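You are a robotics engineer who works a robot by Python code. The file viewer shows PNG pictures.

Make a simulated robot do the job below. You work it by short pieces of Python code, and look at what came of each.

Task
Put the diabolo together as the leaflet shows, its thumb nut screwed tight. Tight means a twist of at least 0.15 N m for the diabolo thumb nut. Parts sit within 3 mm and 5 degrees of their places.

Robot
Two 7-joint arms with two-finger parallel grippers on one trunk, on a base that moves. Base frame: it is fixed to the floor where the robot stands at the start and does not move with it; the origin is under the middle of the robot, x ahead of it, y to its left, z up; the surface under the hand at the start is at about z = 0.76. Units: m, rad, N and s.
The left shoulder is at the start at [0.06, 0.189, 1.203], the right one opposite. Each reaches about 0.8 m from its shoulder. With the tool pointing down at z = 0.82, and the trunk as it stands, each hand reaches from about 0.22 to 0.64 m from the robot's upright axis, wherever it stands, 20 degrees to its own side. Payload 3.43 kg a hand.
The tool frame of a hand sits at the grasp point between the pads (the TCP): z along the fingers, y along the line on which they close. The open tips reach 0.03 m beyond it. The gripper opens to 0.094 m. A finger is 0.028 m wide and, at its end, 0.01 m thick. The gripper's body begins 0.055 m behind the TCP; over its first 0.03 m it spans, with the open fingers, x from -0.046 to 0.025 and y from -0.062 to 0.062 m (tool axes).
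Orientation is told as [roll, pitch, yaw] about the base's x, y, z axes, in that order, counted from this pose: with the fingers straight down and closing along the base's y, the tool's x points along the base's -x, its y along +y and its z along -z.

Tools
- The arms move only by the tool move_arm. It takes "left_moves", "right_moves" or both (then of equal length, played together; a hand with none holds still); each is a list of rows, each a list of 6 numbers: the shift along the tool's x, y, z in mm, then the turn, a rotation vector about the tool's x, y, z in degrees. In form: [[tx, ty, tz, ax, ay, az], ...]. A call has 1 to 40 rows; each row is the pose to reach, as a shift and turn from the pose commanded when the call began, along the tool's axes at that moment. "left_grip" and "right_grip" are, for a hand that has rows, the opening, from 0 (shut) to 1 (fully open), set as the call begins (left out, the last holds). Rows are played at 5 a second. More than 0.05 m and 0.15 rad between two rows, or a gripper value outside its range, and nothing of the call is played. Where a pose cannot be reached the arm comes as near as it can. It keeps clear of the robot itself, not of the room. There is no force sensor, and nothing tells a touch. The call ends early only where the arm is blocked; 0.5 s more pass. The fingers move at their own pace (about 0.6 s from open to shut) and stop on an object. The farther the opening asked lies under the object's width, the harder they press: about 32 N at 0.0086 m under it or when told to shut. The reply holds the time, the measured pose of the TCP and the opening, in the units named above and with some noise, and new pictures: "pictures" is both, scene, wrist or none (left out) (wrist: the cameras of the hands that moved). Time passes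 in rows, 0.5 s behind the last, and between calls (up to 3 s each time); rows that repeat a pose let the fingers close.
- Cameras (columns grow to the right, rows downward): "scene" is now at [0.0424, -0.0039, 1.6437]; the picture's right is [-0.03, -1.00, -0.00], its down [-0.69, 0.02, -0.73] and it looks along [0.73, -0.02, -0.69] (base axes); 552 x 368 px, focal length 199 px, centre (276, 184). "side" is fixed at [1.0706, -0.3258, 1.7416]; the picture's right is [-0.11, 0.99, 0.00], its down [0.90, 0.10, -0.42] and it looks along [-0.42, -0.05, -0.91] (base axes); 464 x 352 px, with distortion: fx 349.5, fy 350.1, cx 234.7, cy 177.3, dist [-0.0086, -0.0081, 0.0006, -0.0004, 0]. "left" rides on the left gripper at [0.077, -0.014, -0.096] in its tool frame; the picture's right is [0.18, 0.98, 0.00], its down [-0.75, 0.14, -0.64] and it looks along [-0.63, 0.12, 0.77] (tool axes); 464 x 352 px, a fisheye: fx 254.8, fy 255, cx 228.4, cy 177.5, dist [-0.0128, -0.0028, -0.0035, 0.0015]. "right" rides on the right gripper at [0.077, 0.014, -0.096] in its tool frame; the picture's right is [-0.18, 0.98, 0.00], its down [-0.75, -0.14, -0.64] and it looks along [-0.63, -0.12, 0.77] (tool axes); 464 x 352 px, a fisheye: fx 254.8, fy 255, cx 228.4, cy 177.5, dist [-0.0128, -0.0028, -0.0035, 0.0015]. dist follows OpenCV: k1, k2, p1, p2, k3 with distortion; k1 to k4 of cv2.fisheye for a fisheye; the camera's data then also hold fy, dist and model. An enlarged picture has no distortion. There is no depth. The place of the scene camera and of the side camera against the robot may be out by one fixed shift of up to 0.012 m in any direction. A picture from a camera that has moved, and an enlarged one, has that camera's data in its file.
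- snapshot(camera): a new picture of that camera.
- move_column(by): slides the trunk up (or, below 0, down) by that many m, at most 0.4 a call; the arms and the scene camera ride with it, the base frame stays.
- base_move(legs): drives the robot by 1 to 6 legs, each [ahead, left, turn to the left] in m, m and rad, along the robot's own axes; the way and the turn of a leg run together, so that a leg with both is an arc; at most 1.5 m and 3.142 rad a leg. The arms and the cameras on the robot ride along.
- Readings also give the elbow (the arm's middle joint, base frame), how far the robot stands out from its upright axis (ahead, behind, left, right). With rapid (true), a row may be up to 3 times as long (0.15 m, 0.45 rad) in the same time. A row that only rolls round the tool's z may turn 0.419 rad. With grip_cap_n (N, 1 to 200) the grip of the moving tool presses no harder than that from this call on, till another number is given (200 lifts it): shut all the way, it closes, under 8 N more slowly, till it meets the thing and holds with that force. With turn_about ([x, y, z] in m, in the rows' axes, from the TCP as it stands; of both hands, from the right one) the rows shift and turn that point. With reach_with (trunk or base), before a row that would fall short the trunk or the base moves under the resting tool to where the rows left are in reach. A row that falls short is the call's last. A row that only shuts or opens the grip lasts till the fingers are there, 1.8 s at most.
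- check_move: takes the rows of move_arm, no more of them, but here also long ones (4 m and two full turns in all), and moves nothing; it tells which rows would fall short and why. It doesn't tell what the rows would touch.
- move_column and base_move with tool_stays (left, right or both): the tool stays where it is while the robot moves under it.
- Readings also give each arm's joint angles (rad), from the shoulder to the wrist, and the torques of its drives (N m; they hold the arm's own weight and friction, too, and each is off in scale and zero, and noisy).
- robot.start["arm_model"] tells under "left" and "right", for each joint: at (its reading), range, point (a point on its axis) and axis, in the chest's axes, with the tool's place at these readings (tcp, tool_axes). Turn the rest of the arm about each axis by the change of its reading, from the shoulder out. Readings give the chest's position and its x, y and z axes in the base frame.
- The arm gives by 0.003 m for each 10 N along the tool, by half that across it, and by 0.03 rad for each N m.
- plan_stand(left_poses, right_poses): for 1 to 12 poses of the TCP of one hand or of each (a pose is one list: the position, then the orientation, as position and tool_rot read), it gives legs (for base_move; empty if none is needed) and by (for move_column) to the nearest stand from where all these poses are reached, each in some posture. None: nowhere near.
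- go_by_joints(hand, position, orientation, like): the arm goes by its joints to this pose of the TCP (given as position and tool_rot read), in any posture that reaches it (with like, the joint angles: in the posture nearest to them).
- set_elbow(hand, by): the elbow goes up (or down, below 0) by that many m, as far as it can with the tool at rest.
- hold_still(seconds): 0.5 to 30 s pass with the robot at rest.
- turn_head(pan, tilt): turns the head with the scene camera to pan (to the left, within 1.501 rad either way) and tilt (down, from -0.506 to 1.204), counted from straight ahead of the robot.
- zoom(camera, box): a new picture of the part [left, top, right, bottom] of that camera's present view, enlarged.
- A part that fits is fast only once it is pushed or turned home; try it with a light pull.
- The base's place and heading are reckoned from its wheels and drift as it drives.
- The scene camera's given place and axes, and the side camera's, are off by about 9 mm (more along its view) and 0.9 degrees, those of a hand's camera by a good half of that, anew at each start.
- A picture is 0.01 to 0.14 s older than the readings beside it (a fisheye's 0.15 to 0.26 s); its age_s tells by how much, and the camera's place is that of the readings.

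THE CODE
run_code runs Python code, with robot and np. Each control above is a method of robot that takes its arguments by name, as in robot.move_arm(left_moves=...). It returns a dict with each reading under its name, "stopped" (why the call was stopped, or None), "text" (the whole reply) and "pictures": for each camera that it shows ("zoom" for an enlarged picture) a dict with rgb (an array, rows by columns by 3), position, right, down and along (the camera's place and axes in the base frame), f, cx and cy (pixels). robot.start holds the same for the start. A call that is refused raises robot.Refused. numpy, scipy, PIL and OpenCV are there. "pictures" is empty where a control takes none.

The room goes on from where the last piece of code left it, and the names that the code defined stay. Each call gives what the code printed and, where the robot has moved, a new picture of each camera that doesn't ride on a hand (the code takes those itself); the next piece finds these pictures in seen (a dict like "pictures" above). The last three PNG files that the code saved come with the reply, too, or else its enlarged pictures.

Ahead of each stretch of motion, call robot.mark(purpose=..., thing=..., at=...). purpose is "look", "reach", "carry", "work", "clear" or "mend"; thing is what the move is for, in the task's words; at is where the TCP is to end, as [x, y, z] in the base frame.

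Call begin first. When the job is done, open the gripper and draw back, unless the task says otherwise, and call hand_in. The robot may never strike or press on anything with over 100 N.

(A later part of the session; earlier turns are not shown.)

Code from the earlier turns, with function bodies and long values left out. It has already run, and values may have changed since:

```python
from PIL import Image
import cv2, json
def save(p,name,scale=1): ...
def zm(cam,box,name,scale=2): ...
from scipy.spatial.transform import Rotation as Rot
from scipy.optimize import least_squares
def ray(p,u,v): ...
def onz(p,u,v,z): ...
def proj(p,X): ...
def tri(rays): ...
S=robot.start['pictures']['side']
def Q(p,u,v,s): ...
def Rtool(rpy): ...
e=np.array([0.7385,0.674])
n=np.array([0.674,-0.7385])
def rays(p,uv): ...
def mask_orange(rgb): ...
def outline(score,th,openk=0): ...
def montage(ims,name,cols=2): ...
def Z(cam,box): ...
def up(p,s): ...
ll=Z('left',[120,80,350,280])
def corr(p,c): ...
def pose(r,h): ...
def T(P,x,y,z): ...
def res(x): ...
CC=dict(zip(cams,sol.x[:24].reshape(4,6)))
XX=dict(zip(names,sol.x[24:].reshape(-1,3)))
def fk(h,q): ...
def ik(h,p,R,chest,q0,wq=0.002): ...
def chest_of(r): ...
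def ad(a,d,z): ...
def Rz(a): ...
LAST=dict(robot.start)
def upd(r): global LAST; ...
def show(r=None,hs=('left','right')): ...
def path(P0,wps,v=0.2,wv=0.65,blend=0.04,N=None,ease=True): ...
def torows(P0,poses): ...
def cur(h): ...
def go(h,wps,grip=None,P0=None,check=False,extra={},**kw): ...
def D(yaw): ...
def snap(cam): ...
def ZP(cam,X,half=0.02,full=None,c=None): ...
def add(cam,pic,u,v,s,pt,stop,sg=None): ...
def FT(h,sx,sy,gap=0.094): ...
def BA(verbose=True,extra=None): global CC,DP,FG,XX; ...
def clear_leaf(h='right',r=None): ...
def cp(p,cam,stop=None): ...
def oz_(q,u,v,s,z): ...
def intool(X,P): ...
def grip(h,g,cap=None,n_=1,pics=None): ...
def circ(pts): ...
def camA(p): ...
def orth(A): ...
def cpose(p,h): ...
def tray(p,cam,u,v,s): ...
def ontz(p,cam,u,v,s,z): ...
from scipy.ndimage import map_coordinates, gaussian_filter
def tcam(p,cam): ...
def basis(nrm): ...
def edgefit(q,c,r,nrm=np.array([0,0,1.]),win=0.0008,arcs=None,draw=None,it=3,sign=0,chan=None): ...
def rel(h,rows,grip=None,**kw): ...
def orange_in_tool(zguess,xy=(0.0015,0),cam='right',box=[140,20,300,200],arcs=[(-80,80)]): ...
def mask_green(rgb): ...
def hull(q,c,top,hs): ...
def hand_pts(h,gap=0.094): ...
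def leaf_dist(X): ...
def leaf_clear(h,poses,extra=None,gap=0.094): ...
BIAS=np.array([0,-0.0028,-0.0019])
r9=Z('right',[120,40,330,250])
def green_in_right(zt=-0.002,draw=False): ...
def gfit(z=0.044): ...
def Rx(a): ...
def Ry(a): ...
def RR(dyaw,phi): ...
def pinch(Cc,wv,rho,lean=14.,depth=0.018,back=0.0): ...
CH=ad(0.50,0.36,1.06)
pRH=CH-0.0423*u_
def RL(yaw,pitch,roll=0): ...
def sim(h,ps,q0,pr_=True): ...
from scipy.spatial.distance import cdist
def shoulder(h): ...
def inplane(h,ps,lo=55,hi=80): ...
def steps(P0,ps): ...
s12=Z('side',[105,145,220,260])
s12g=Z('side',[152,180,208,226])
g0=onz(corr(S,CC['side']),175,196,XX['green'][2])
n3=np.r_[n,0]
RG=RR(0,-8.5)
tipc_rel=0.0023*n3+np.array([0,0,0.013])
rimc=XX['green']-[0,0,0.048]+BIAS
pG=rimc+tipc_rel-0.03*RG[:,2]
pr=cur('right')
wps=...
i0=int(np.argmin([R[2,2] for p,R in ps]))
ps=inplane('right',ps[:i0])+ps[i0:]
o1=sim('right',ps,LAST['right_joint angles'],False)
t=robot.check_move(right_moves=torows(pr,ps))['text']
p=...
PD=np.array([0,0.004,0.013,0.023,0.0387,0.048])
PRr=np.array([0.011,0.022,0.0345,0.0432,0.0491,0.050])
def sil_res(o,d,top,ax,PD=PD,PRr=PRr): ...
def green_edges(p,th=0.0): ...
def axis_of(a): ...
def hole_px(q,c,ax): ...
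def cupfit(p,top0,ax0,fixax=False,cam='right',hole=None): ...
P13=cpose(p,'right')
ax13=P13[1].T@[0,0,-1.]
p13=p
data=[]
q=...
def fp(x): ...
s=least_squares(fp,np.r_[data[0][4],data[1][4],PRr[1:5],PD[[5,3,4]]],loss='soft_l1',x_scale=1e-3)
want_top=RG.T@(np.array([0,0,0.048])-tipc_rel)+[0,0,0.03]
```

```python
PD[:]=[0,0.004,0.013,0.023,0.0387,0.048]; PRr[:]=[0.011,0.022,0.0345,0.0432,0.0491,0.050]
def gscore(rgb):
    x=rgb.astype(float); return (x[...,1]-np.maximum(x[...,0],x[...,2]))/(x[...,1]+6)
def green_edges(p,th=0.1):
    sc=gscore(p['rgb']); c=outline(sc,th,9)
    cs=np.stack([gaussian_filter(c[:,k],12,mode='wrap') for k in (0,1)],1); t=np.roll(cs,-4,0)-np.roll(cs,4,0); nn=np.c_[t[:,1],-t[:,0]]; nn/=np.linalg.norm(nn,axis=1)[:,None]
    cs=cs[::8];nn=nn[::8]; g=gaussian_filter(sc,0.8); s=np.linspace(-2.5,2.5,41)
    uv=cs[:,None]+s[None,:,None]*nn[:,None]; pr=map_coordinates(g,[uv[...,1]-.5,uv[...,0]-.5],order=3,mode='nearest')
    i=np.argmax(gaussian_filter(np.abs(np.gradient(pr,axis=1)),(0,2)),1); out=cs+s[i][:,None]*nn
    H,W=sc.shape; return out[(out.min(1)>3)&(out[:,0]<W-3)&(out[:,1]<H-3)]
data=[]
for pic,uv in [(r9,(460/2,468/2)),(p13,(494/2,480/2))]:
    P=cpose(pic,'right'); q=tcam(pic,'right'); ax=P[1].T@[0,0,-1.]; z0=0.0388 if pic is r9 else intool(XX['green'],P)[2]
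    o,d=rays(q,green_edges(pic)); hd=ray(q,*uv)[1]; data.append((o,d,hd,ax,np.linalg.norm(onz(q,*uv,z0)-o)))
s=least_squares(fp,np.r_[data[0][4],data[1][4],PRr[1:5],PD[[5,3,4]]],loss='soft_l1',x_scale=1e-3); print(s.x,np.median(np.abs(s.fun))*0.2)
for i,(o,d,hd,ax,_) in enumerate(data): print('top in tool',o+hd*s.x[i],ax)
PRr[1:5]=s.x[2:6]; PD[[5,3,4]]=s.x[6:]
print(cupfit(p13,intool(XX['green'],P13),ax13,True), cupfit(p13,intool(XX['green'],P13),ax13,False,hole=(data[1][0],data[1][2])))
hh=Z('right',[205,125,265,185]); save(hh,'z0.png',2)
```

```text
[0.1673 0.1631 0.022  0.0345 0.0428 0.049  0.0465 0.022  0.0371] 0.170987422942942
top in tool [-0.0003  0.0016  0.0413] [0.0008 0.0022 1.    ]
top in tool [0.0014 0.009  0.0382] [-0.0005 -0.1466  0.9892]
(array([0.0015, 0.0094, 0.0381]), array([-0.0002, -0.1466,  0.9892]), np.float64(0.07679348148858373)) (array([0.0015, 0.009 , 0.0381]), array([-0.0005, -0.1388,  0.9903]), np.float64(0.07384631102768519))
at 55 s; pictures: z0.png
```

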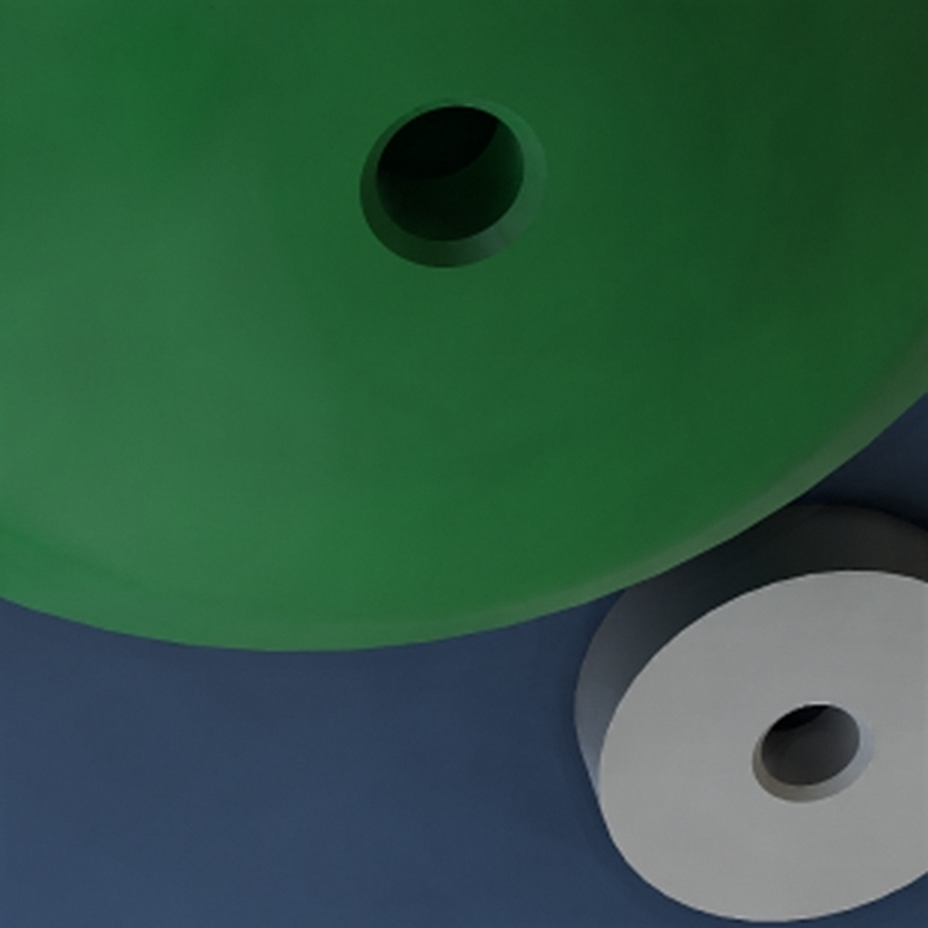

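```python
hw=Z('right',[232,160,288,216]); q=tcam(hw,'right'); wt=intool(XX['washer'],P13); print('BA',wt)
c,r,rms,n_,_=edgefit(q,wt,0.015,nrm=ax13,win=0.0015); print(c,r,rms,n_)
wtop=q['position']+(c-q['position'])*0.015/r; print('washer top for r=15',wtop,'height along axis',wtop@ax13)
for th in (0.006,0.007,0.008): print(th,edgefit(q,wtop+ax13*th,0.015,nrm=ax13,win=0.001,arcs=[(-60,60)])[:4])
print('cup top along axis if r=50',np.array([0.0015,0.0092,0.0381])@ax13)
# side camera: cup size against washer size
q=corr(s12g,CC['side']); o,d=rays(q,green_edges(s12g))
for zt in (0.8138,0.811):
    def f(x): return sil_res(o,d,np.r_[x[:2],zt],np.array([0,0,-1.]),PD*x[2],PRr*x[2])/0.0002
    s=least_squares(f,[0.7162,-0.5272,1],loss='soft_l1',x_scale=[1e-3,1e-3,1e-2]); print(zt,s.x,np.median(np.abs(s.fun))*.2,onz(q,369/2,253/2,zt))
```

```text
BA [-0.0706  0.0239  0.0776]
[-0.0688  0.0231  0.0774] 0.014807698284478171 5.267838498893528e-05 174
washer top for r=15 [-0.0707  0.0232  0.0798] height along axis 0.07555421366006874
0.006 (array([-0.0689,  0.0219,  0.0857]), np.float64(0.014616471394324827), 6.569863282658864e-05, 35)
0.007 (array([-0.0696,  0.0219,  0.0867]), np.float64(0.014667654261853352), 4.920752389245823e-05, 33)
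0.008 (array([-0.0704,  0.0219,  0.0877]), np.float64(0.014719208866230593), 5.066242682986068e-05, 33)
cup top along axis if r=50 0.03633865513334201
0.8138 [ 0.7162 -0.5272  1.0003] 0.06385109101344003 [ 0.7159 -0.5276  0.8138]
0.811 [ 0.7151 -0.5278  1.0034] 0.06404979043167502 [ 0.7148 -0.5283  0.811 ]
at 55 s; pictures: 148_zoom.png
```

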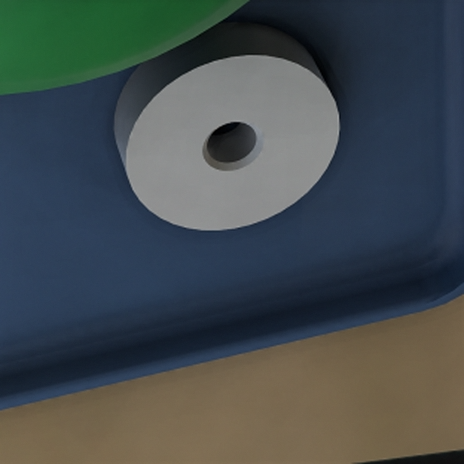

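```python
rel('right',[[1,1.3,7,0,0,0],[1.5,1.9,19,0,0,0],[1.5,1.9,30,0,0,0],[1.5,1.9,38,0,0,0],[1.5,1.9,42.5,0,0,0]]); show(hs=['right'])
GT=np.array([0,0.0073,-0.0028]); GA=ax13.copy()
def gstate(save_=None):
    global GT,GA
    p=Z('right',[100,40,350,290]); q=tcam(p,'right'); h=Z('right',[205,155,265,215]); qh=tcam(h,'right')
    f=edgefit(qh,GT+GA*0.0008,0.0035,nrm=GA,win=0.0012,sign=1); hd=f[0]-GA*0.0008-qh['position']; hd/=np.linalg.norm(hd)
    GT,GA,er=cupfit(p,GT,GA,hole=(qh['position'],hd))
    w=LAST['right_gripper_width']; hs_=[0.0465-(np.array([0,s*w/2,0.03])-GT)@GA for s in(-1,1)]
    print('  t',LAST['time'],'w',w,'top',np.round(GT*1000,2),'axis',GA,'err',round(er,2),'tips h',np.round(np.array(hs_)*1000,1),'hole ray',np.round(hd[:2]/hd[2]*100,2),f[3])
    if save_: montage([up(p,1.5),up(h,1.5)],save_)
    return p
gstate('z0.png')
```

```text
t 56.2 stopped None base [0.165, -0.1499, 0.721] chest z 1.2069
  right [ 0.7205 -0.5361  0.8077] ad [0.1708 0.8815] rot [0.143, 0.001, 0.723] w 0.094 
     q [1.367, 1.33, 0.271, 0.887, 0.042, 0.796, -1.398] tq [-0.53, -21.02, -4.93, -2.16, 0.13, -0.28, -0.03]
  t 56.2 w 0.094 top [-1.06 29.42 -7.09] axis [ 0.3788 -0.7112  0.5922] err 4.72 tips h [-30.2  36.6] hole ray [-82.16 -12.56] 156
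at 56 s; pictures: scene, side, z0.png
```

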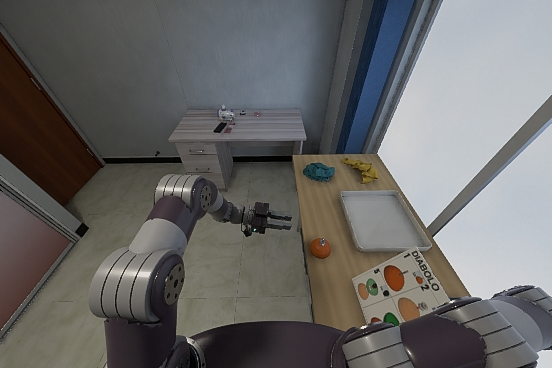

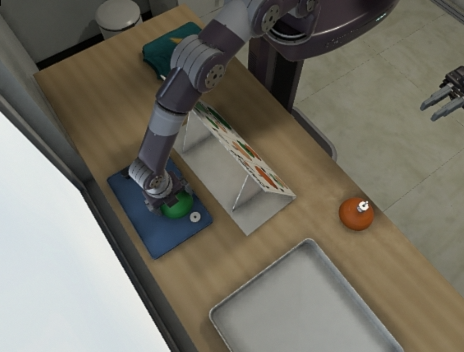

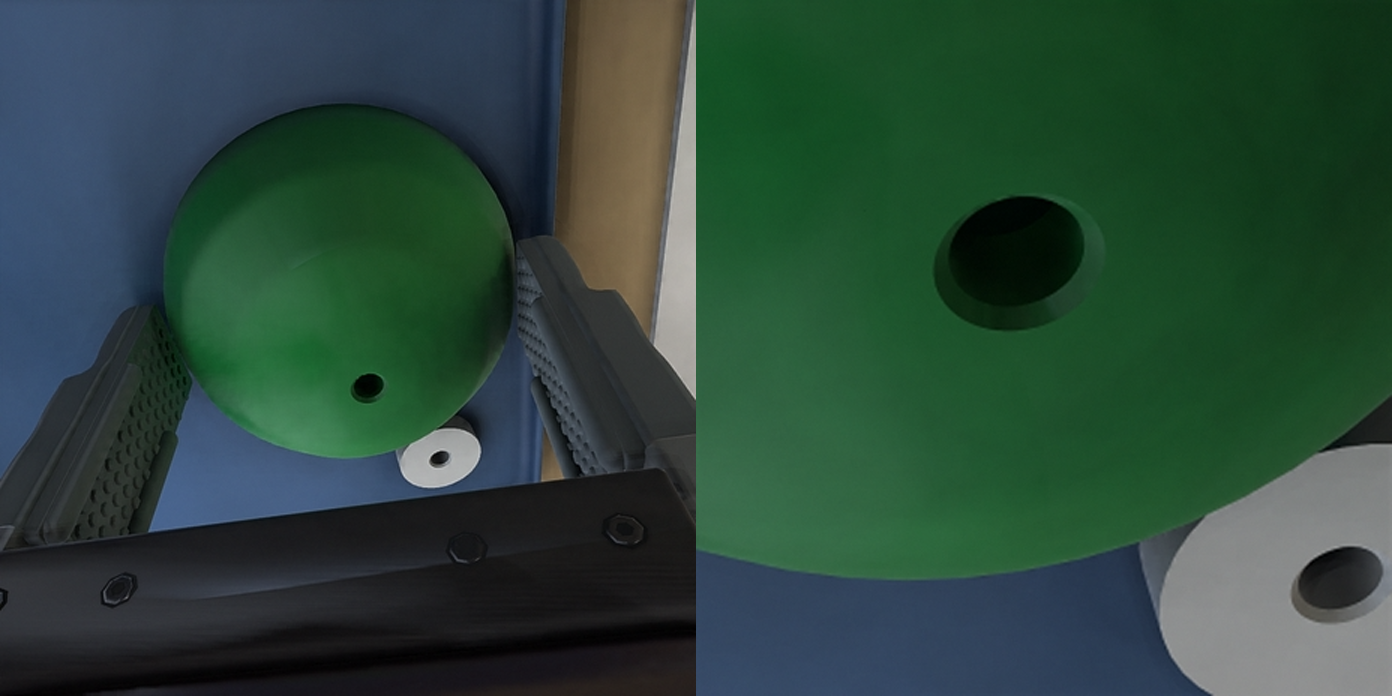

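```python
def cupfit(p,top0,ax0,hole,cam='right'):
    q=tcam(p,cam); c=green_edges(p); o,d=rays(q,c); a0=np.array([-np.arcsin(ax0[1]),np.arcsin(ax0[0])])
    t0=(top0-hole[0])@hole[1]
    def f(x): return sil_res(o,d,hole[0]+hole[1]*x[0]*1e-3,axis_of(x[1:]*0.02))/0.0002
    s=least_squares(f,np.r_[t0*1e3,a0/0.02],loss='cauchy',f_scale=3,diff_step=1e-4)
    s=least_squares(f,s.x,loss='cauchy',f_scale=1,diff_step=1e-4)
    return hole[0]+hole[1]*s.x[0]*1e-3,axis_of(s.x[1:]*0.02),np.median(np.abs(s.fun))*0.2
GT=np.array([0,0.0073,-0.0001]); GA=ax13.copy(); p=gstate()
im=up(p,2)
for u,v in green_edges(p): cv2.circle(im,(int(u*2),int(v*2)),1,(255,255,0),-1)
Image.fromarray(im).save('z0.png')
```

```text
t 56.2 w 0.094 top [-0.11  7.43 -1.7 ] axis [-0.0024 -0.1497  0.9887] err 0.41 tips h [ 7.  21.1] hole ray [-82.14 -12.56] 158
at 56 s; pictures: z0.png
```

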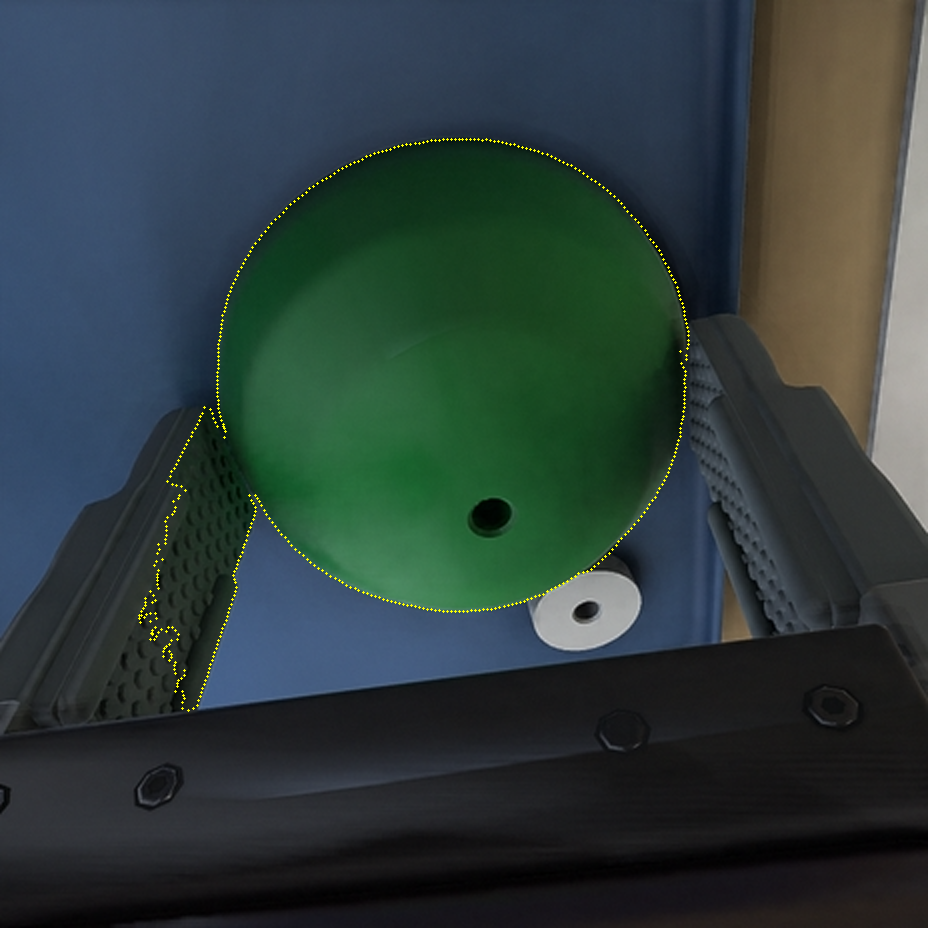

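```python
grip('right',0.0,cap=8); gstate()
up_t=-(cur('right')[1].T@[0,0,-1.])
rel('right',[list(up_t*k)+[0,0,0] for k in (4,14,26,33)]); show(hs=['right']); gstate()
upd(robot.hold_still(seconds=1.5)); gstate('z0.png')
```

```text
t 56.7 w 0.0938 top [-0.05  7.43 -2.28] axis [-0.0008 -0.1499  0.9887] err 0.46 tips h [ 6.4 20.5] hole ray [-82.54 -12.63] 157
t 57.8 stopped None base [0.165, -0.15, 0.721] chest z 1.2071
  right [ 0.7214 -0.5362  0.8359] ad [0.1714 0.8822] rot [0.143, 0.001, 0.726] w 0.094 
     q [1.367, 1.22, 0.295, 0.969, 0.04, 0.798, -1.398] tq [0.47, -25.34, -6.45, -2.72, 0.03, 0.36, -0.05]
  t 57.8 w 0.094 top [ 0.04  7.23 -2.28] axis [-0.0005 -0.1459  0.9893] err 0.45 tips h [ 6.6 20.4] hole ray [-82.46 -12.84] 113
  t 59.3 w 0.094 top [-0.01  7.22 -2.22] axis [ 0.0004 -0.1459  0.9893] err 0.39 tips h [ 6.7 20.4] hole ray [-82.46 -12.84] 114
at 59 s; pictures: scene, side, z0.png
```

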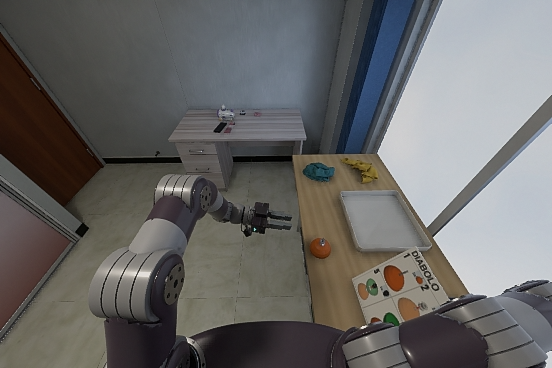

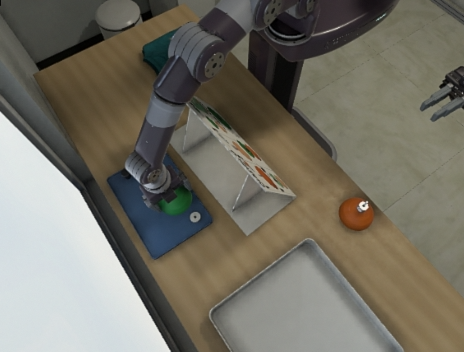

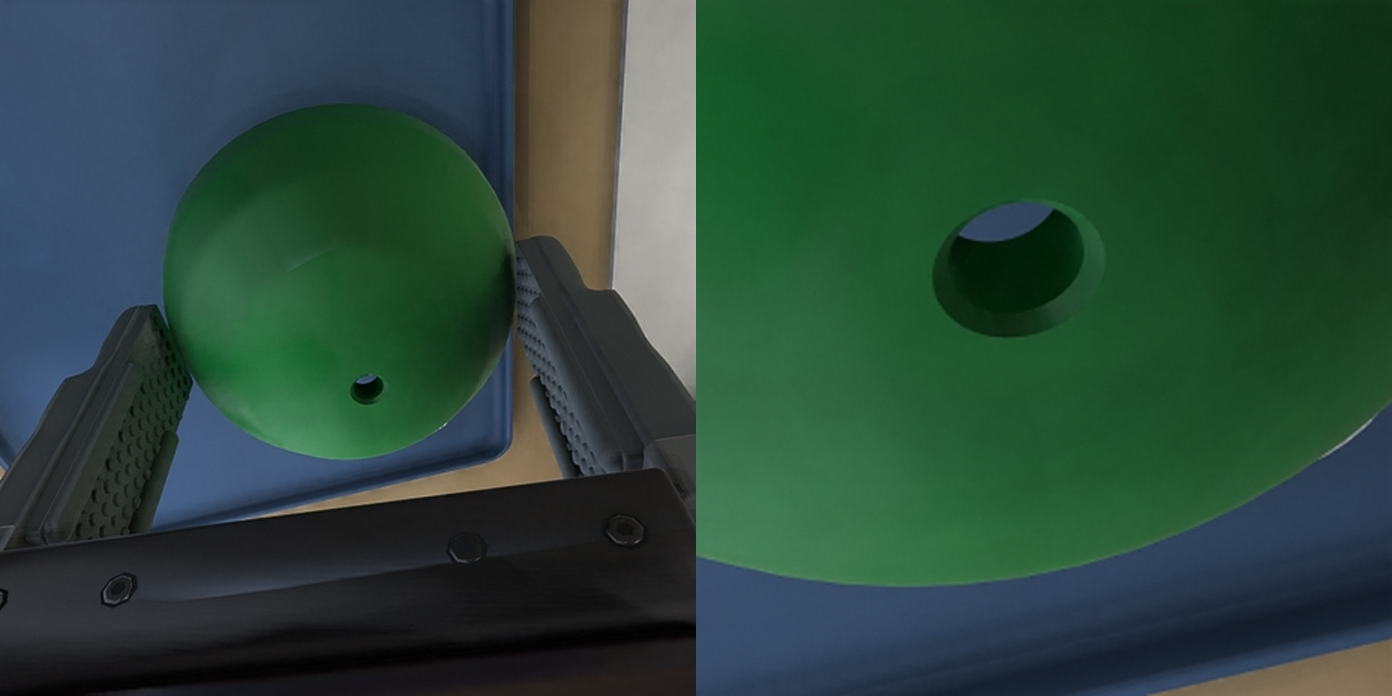

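```python
pr=cur('right')
robot.mark(purpose='carry',thing='green cup',at=list(map(float,pRH)))
wps=[(ad(0.174,0.878,0.99),RR(0,0))]
print(go('right',wps,check=True))
go('right',wps,v=0.16); show(hs=['right']); gstate('z0.png')
```

```text
every row is in reach
t 61.3 stopped None base [0.165, -0.1499, 0.721] chest z 1.2071
  right [ 0.7182 -0.5297  0.9914] ad [0.1734 0.8753] rot [0.006, -0.002, 0.723] w 0.094 
     q [1.351, 0.714, 0.358, 1.314, 0.005, 0.757, -1.354] tq [0.38, -22.7, -6.63, -3.1, 0.06, 0.06, -0.09]
  t 61.3 w 0.094 top [-0.19  7.41 -2.14] axis [ 0.0041 -0.1542  0.988 ] err 0.42 tips h [ 6.4 20.8] hole ray [-82.57 -12.64] 88
at 61 s; pictures: scene, side, z0.png
```

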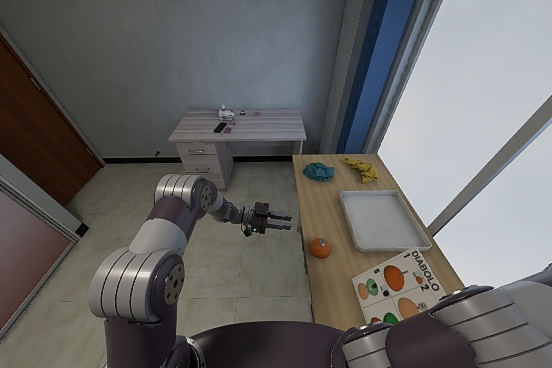

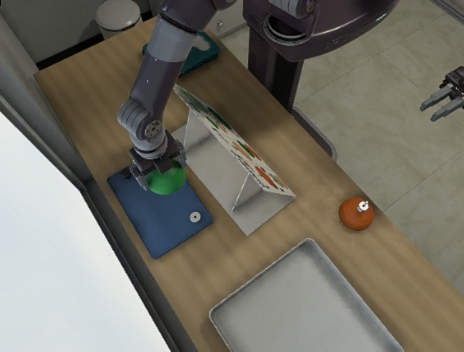

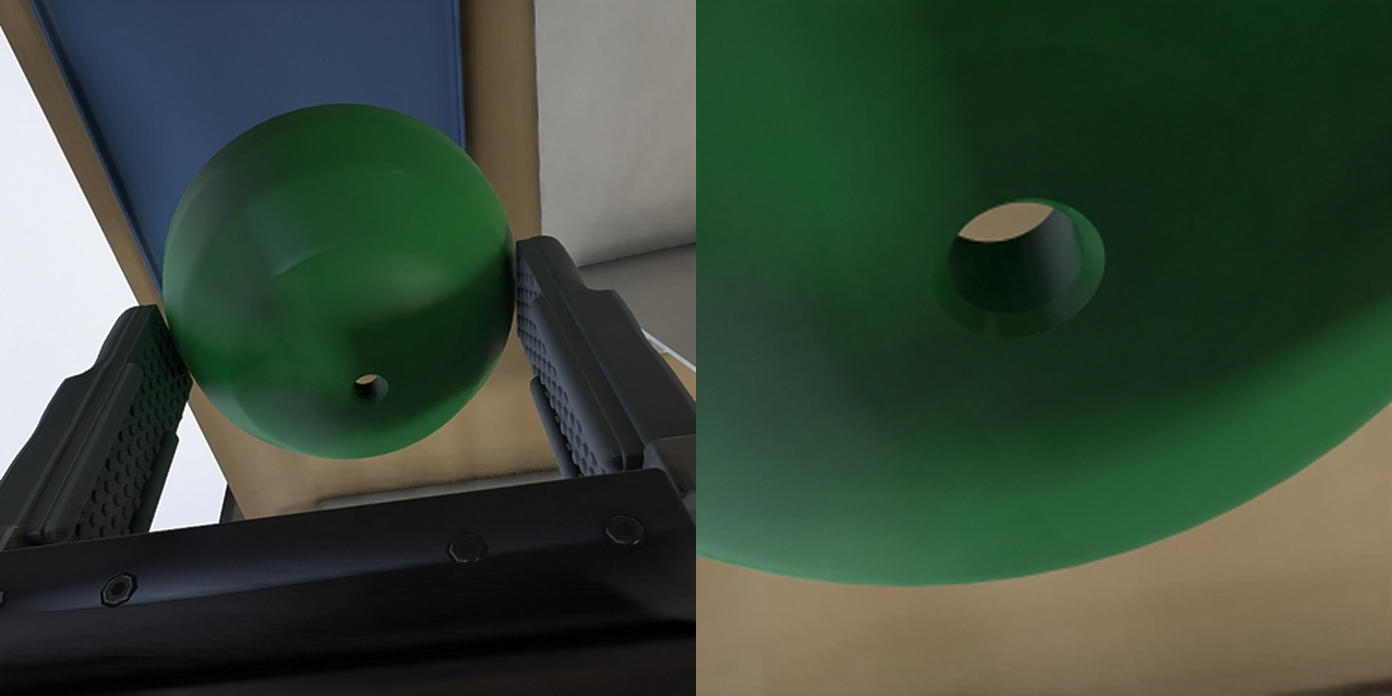

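```python
GT=np.array([0,0.0073,-0.0022]); GA=np.array([0,-0.148,0.989]); rim_t=GT+0.0465*GA
RH2=RR(160,91.5); pRH2=CH-RH2@rim_t; pr=cur('right')
wR=[(ad(0.178,0.872,1.06),RR(1,1)),(ad(0.205,0.85,1.14),RR(12,8)),(ad(0.40,0.73,1.15),RR(45,45)),(ad(0.575,0.52,1.11),RR(90,76)),(pRH2,RH2)]
psR=inplane('right',path(pr,wR,v=0.17,wv=0.55,blend=0.05,N=38)); print(steps(pr,psR))
cup=np.array([rim_t+[0.05*np.cos(t),0.05*np.sin(t),0.0074*np.sin(t)] for t in np.linspace(0,6.28,16)])
lc=leaf_clear('right',psR,cup); print(lc)
pl=cur('left'); dl=[round(float(cdist(a[0]+np.r_[cup,hand_pts('right')]@a[1].T,pl[0]+hand_pts('left',0.025)@pl[1].T).min()),3) for a in psR]; print(dl[-10:])
t=robot.check_move(right_moves=torows(pr,psR))['text']; print(t)
if t.startswith('every row') and lc.min()>0.04 and min(dl)>0.025:
    upd(robot.move_arm(right_moves=torows(pr,psR))); show()
    p=Z('right',[100,40,350,290]); l14=snap('left'); c14=Z('scene',[240,180,360,260])
    montage([up(p,1.5),up(l14,1.5)],'z0.png'); save(c14,'z1.png',2)
```

```text
(np.float64(0.03017402792139767), 0.11178165043697319)
[0.081 0.081 0.084 0.082 0.086 0.089 0.087 0.082 0.075 0.068 0.062 0.058
 0.054 0.052 0.055 0.062 0.077 0.098 0.119 0.115 0.113 0.12  0.131 0.134
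 0.136 0.135 0.134 0.135 0.138 0.143 0.15  0.159 0.167 0.173 0.177 0.183
 0.187 0.187]
[0.124, 0.107, 0.091, 0.076, 0.062, 0.049, 0.04, 0.035, 0.034, 0.034]
every row is in reach
t 69.1 stopped None base [0.165, -0.1499, 0.721] chest z 1.2063
  left [0.5309 0.1023 1.0717] ad [0.461  0.2823] rot [0.262, -1.392, -1.212] w 0.0248 
     q [-0.091, 0.649, 0.667, 1.396, -1.649, -1.419, 0.386] tq [-0.3, -13.33, -5.43, -3.8, 0.54, -0.91, 0.09]
  right [0.6292 0.029  1.059 ] ad [0.4842 0.4027] rot [-1.601, 0.001, -2.769] w 0.0934 
     q [0.473, 0.698, 0.819, 1.318, -1.681, -1.635, -1.271] tq [0.17, -19.65, -5.4, -1.58, 0.41, -1.9, -0.1]
at 69 s; pictures: scene, side, z0.png, z1.png
```

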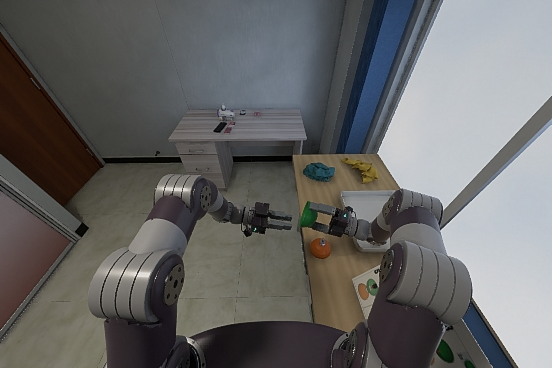

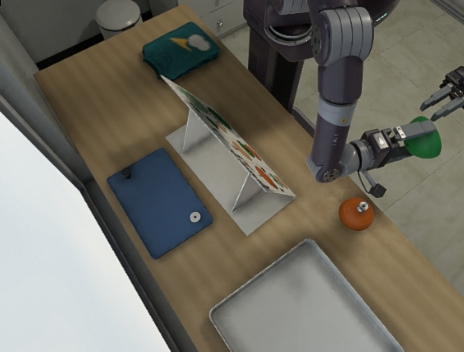

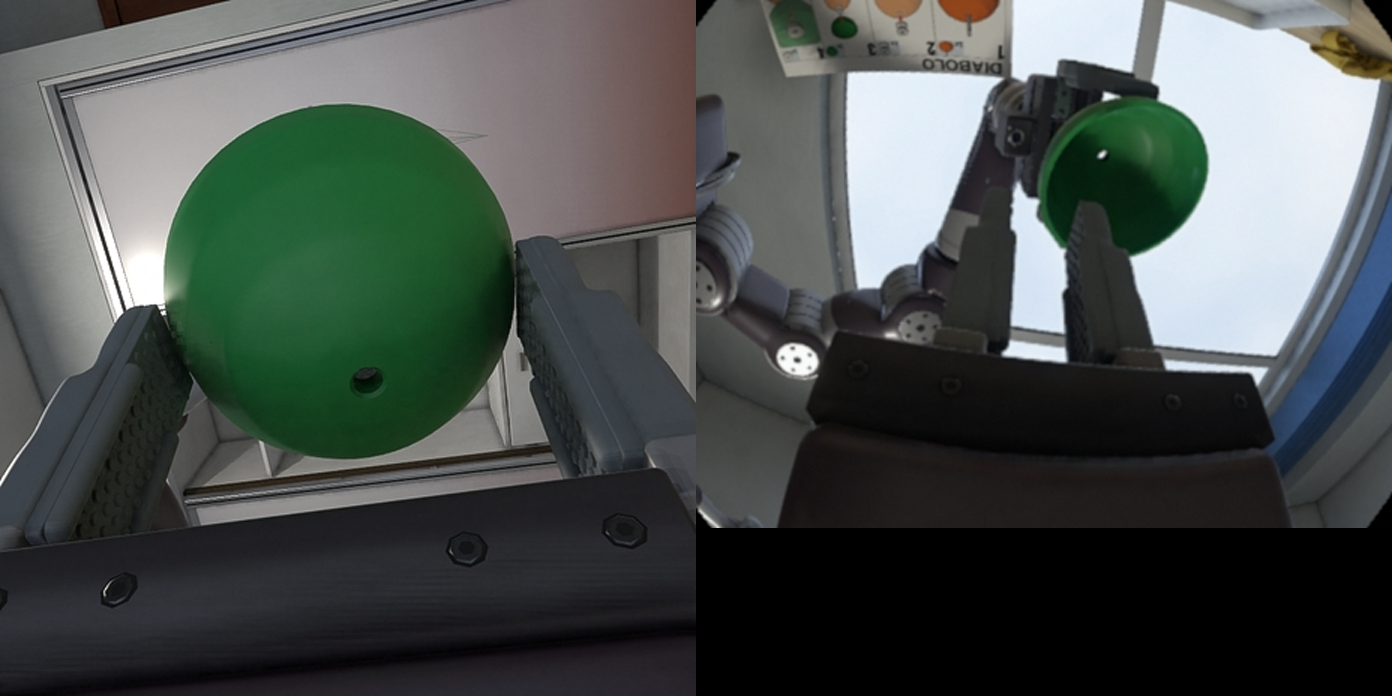

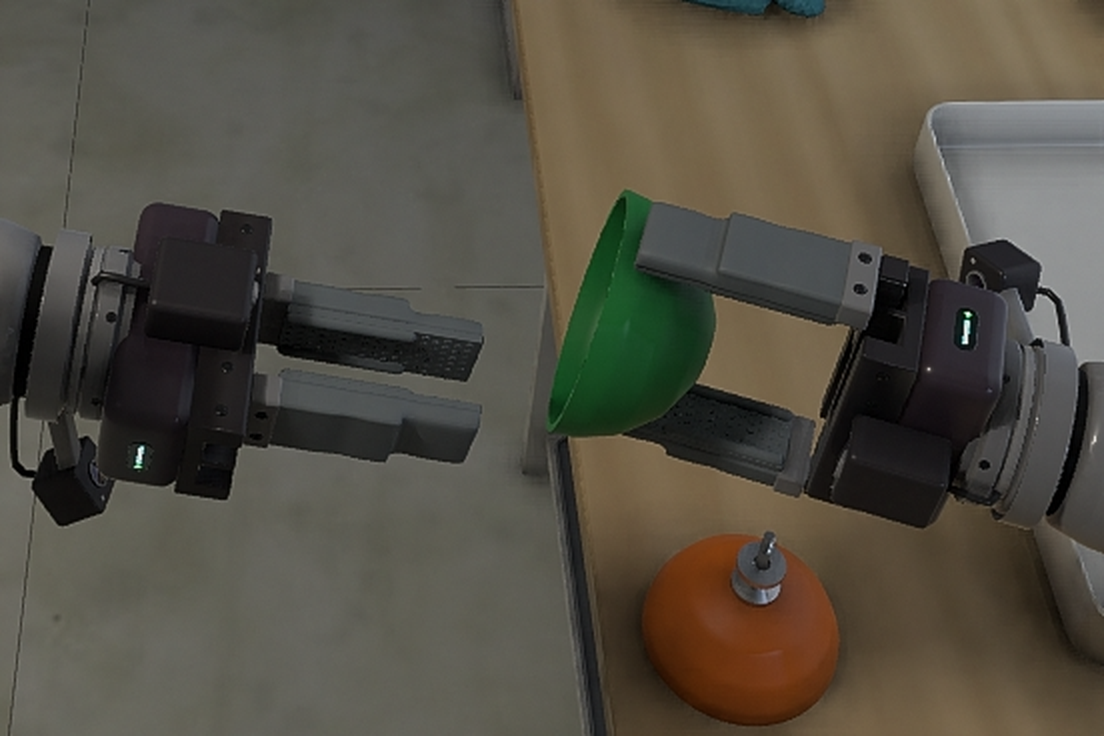

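```python
lz1=Z('left',[215,45,355,185]); save(lz1,'z0.png',2.5)
lz2=Z('left',[160,110,300,250]); save(lz2,'z1.png',2)
GT=np.array([0.001,0.0073,-0.001]); gstate('z2.png')
Pr=cpose(p,'right'); Pl=cpose(lz1,'left')
rimL=intool(Pr[0]+Pr[1]@(GT+0.0465*GA),Pl); axL=Pl[1].T@Pr[1]@GA; print(rimL,axL)
```

```text
t 69.1 w 0.0934 top [ 1.24  7.28 -1.29] axis [-0.043  -0.1549  0.987 ] err 0.16 tips h [ 7.2 21.7] hole ray [-80.47 -12.66] 132
[0.0005 0.0482 0.0717] [-0.0084  0.2034 -0.9791]
at 69 s; pictures: z0.png, z1.png, z2.png
```

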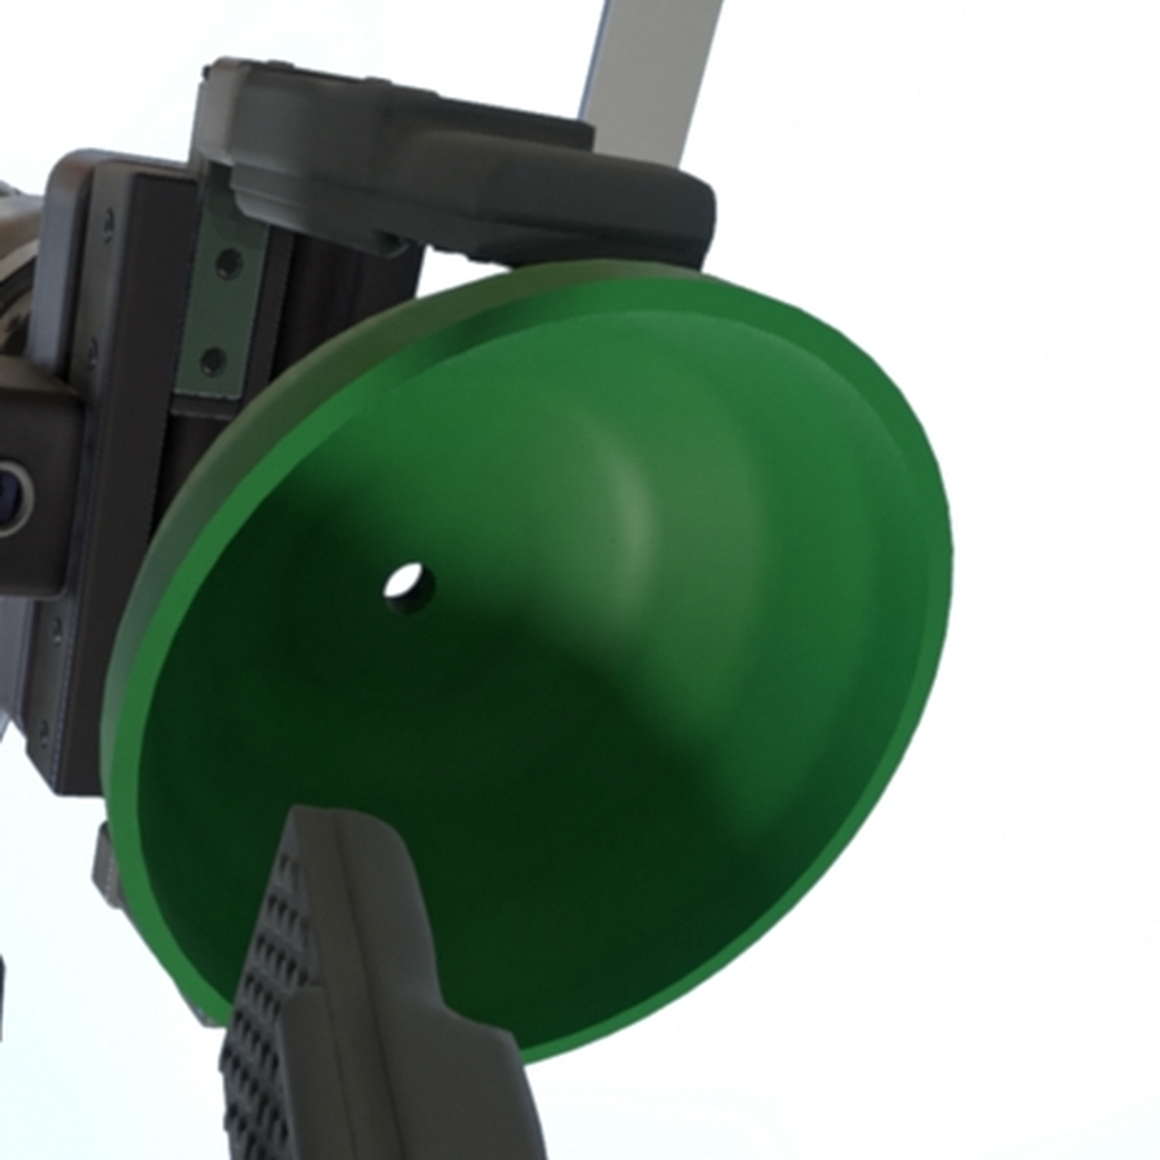

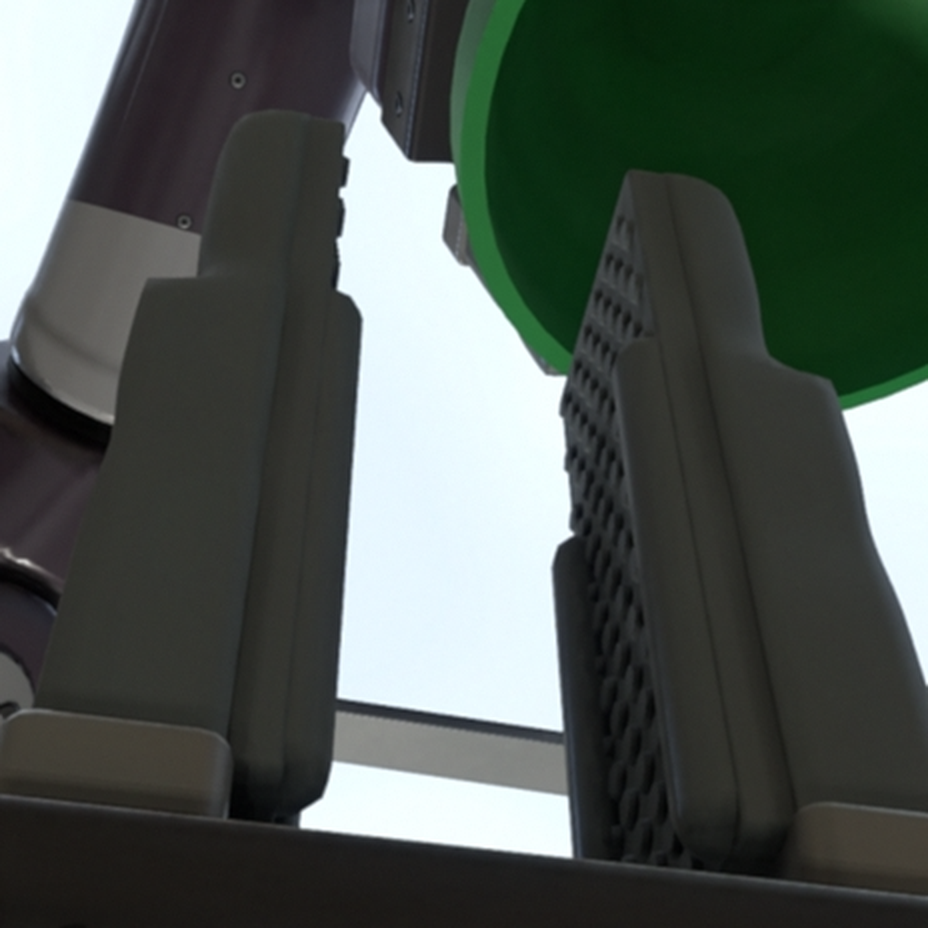

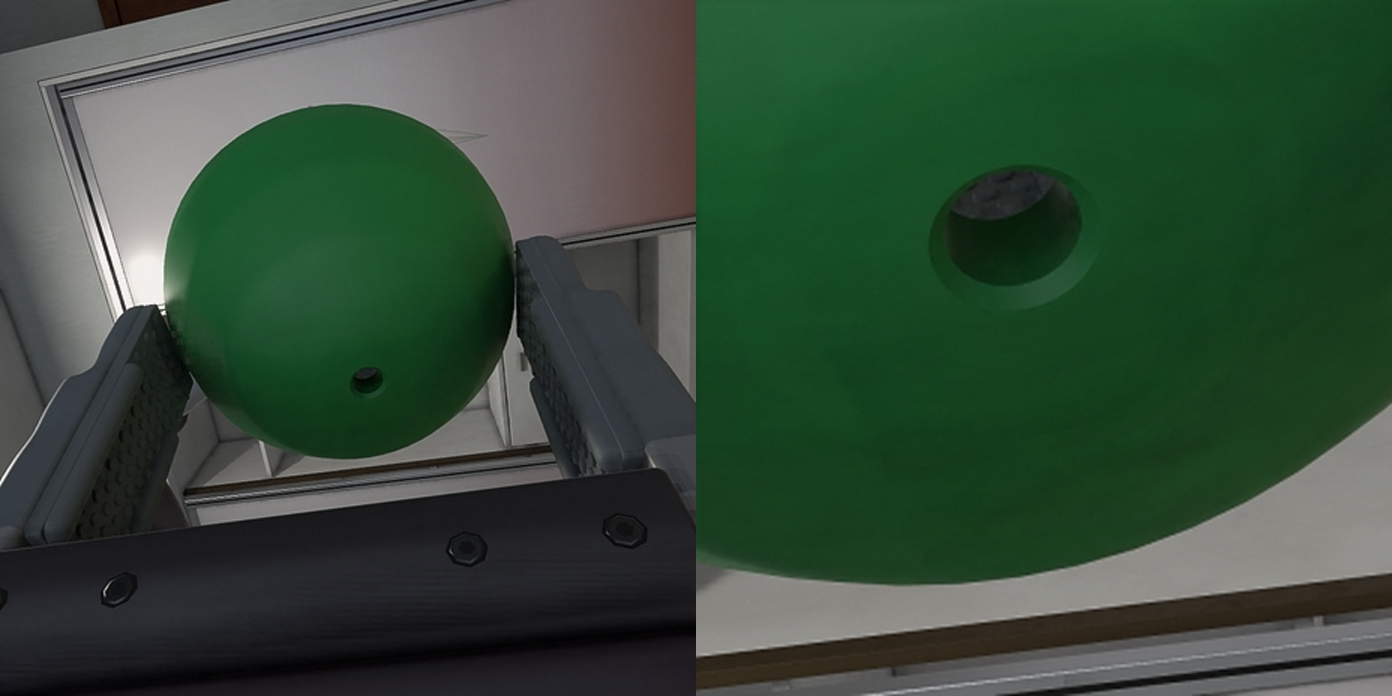

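```python
gL=LAST['left_gripper_width']
fo=[(ll,195,300,2.5,1,-1,.0939),(ll,912,413,2.5,1,1,.0939),(ll,840,566,2.5,-1,1,.0939),(lz2,343,122,2,1,-1,gL),(lz2,630,170,2,1,1,gL)]
c0=CC['left'].copy()
def fl(c):
    CC['left']=c; r=[]
    for pic,u,v,s,sx,sy,g in fo:
        o,d=Q(tcam(pic,'left'),u,v,s); r.append(np.cross(np.array([sx*(0.0125+FG[0]),sy*(g/2+FG[1]),0.03+FG[2]])-o,d)/0.0002)
    return np.r_[np.concatenate(r),(c[:3]-c0[:3])/0.003,(c[3:]-c0[3:])/0.002]
s=least_squares(fl,c0,x_scale=1e-3); CC['left']=s.x; print(c0,s.x,s.cost)
def rimfit(p,cam,c,w,draw=None,arcs_in=None,arcs_out=None):
    """rim centre and axis (out of the opening) from the rim's inner and outer edges"""
    q=tcam(p,cam); rin=0.047
    for win in (0.002,0.001,0.0007):
        fi=edgefit(q,c,rin,nrm=w,win=win,it=1,arcs=arcs_in); fo_=edgefit(q,c,0.05,nrm=w,win=win,it=1,arcs=arcs_out)
        oi,di=rays(q,fi[4]); _,do=rays(q,fo_[4]); a,b=basis(w)
        def f(x):
            cc=c+x[:3]*1e-3; ww=w+(a*x[3]+b*x[4])*0.02; ww/=np.linalg.norm(ww); out=[]
            for d,r in ((di,rin+x[5]*1e-3),(do,0.05)):
                X=oi+d*(((cc-oi)@ww)/(d@ww))[:,None]; out.append((np.linalg.norm(X-cc,axis=1)-r)/0.0001)
            return np.concatenate(out)
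        s=least_squares(f,np.zeros(6),loss='cauchy'); c=c+s.x[:3]*1e-3; w=w+(a*s.x[3]+b*s.x[4])*0.02; w/=np.linalg.norm(w); rin+=s.x[5]*1e-3
    if draw is not None:
        for u,v in np.r_[fi[4],fo_[4]]: cv2.circle(draw,(int(u*2),int(v*2)),1,(255,255,0),-1)
    return c,w,rin,np.median(np.abs(s.fun))*0.1,len(s.fun)
def rimfit_pts(p,cam,c,w,inner,outer,hole,s):
    q=tcam(p,cam); o,di=rays(q,np.array(inner)/s); _,do=rays(q,np.array(outer)/s); a,b=basis(w)
    def f(x):
        cc=c+x[:3]*1e-3; ww=w+(a*x[3]+b*x[4])*0.02; ww/=np.linalg.norm(ww); out=[]
        for d,r in ((di,0.047+x[5]*1e-3),(do,0.05)):
            X=o+d*(((cc-o)@ww)/(d@ww))[:,None]; out.append((np.linalg.norm(X-cc,axis=1)-r)/0.0002)
        out.append(np.cross(cc-ww*(0.0425+x[6]*1e-3)-o,Q(q,*hole,s)[1])/0.0002); out.append([x[6]/1.0])
        return np.concatenate(out)
    s_=least_squares(f,np.zeros(7)); x=s_.x; ww=w+(a*x[3]+b*x[4])*0.02
    return c+x[:3]*1e-3,ww/np.linalg.norm(ww),0.047+x[5]*1e-3,0.0425+x[6]*1e-3,s_.cost
r_=rimfit_pts(lz1,'left',rimL,axL,[(660,311),(400,392),(250,520),(150,700),(139,800),(180,930),(930,560),(850,385),(700,975),(850,790)],[(660,279),(952,560),(880,365),(526,1065),(700,992),(870,795),(115,760),(200,1010),(400,360)],(410,588),2.5); print(r_)
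im=up(lz1,2); r2_=rimfit(lz1,'left',r_[0],r_[1],draw=im); print(r2_); Image.fromarray(im).save('z0.png')
```

```text
[-0.0032  0.0017  0.004  -0.0017 -0.0042 -0.0083] [-0.0032  0.0005  0.0055 -0.0015 -0.0041 -0.0081] 5.345982169709453
(array([-0.0005,  0.0503,  0.0782]), array([ 0.0276,  0.2278, -0.9733]), np.float64(0.047031934505248695), np.float64(0.04198788670300105), np.float64(137.35398713783908))
(array([-0.0002,  0.0499,  0.0776]), array([ 0.0146,  0.2177, -0.9759]), np.float64(0.047037801375823377), np.float64(0.0447705022469623), 270)
at 69 s; pictures: z0.png
```

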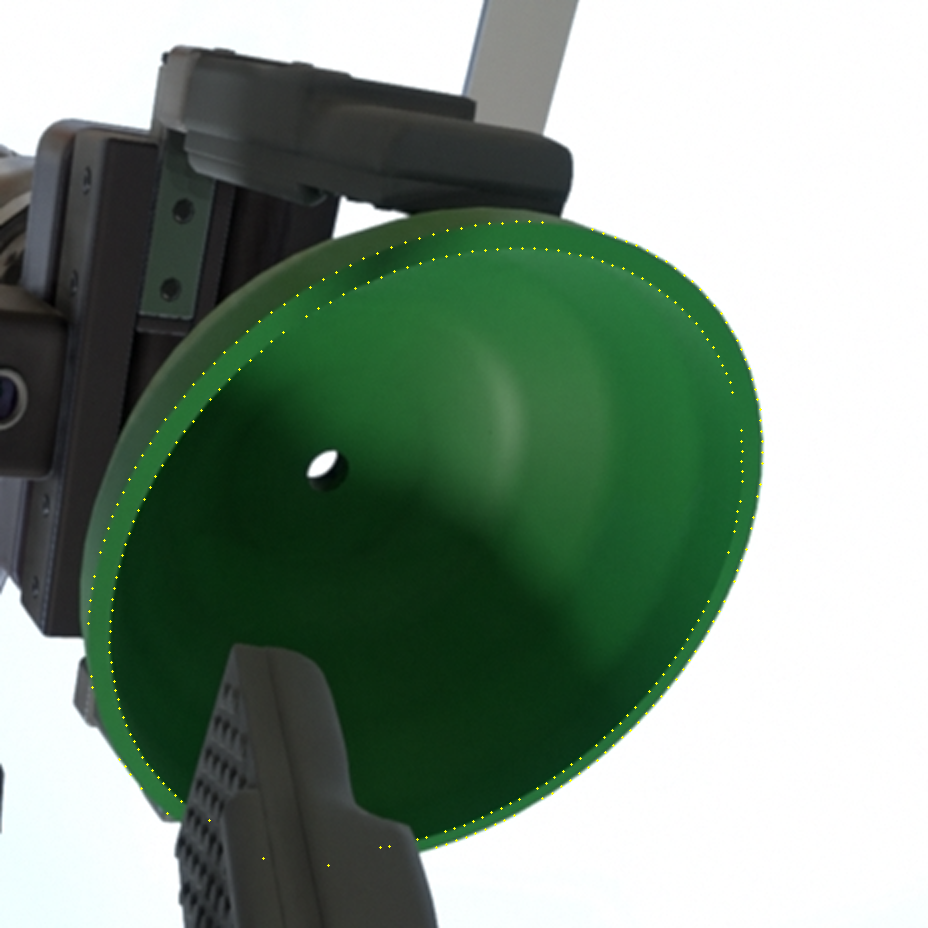

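```python
c15=Z('scene',[280,196,325,234]); q=corr(c15,CC['scene']); im=up(c15,2)
def draw_pts(im,q,X,col,s=2,r=2):
    for u,v in proj(q,X): cv2.circle(im,(int(round(u*s)),int(round(v*s))),r,col,-1)
def ring(c,w,r,n_=60): a,b=basis(w); t=np.linspace(0,2*np.pi,n_); return c+r*(np.outer(np.cos(t),a)+np.outer(np.sin(t),b))
tipsL=np.array([[sx*0.0138,sy*(gL/2+0.0007),0.029] for sx in(-1,1) for sy in(-1,1)])
draw_pts(im,q,Pl[0]+tipsL@Pl[1].T,(255,255,0),r=3)
draw_pts(im,q,Pl[0]+ring(r2_[0],r2_[1],0.05)@Pl[1].T,(255,255,0))
draw_pts(im,q,Pl[0]+ring(rimL,axL,0.05)@Pl[1].T,(255,0,255))
Image.fromarray(im).save('z0.png')
```

```text
at 69 s; pictures: z0.png
```

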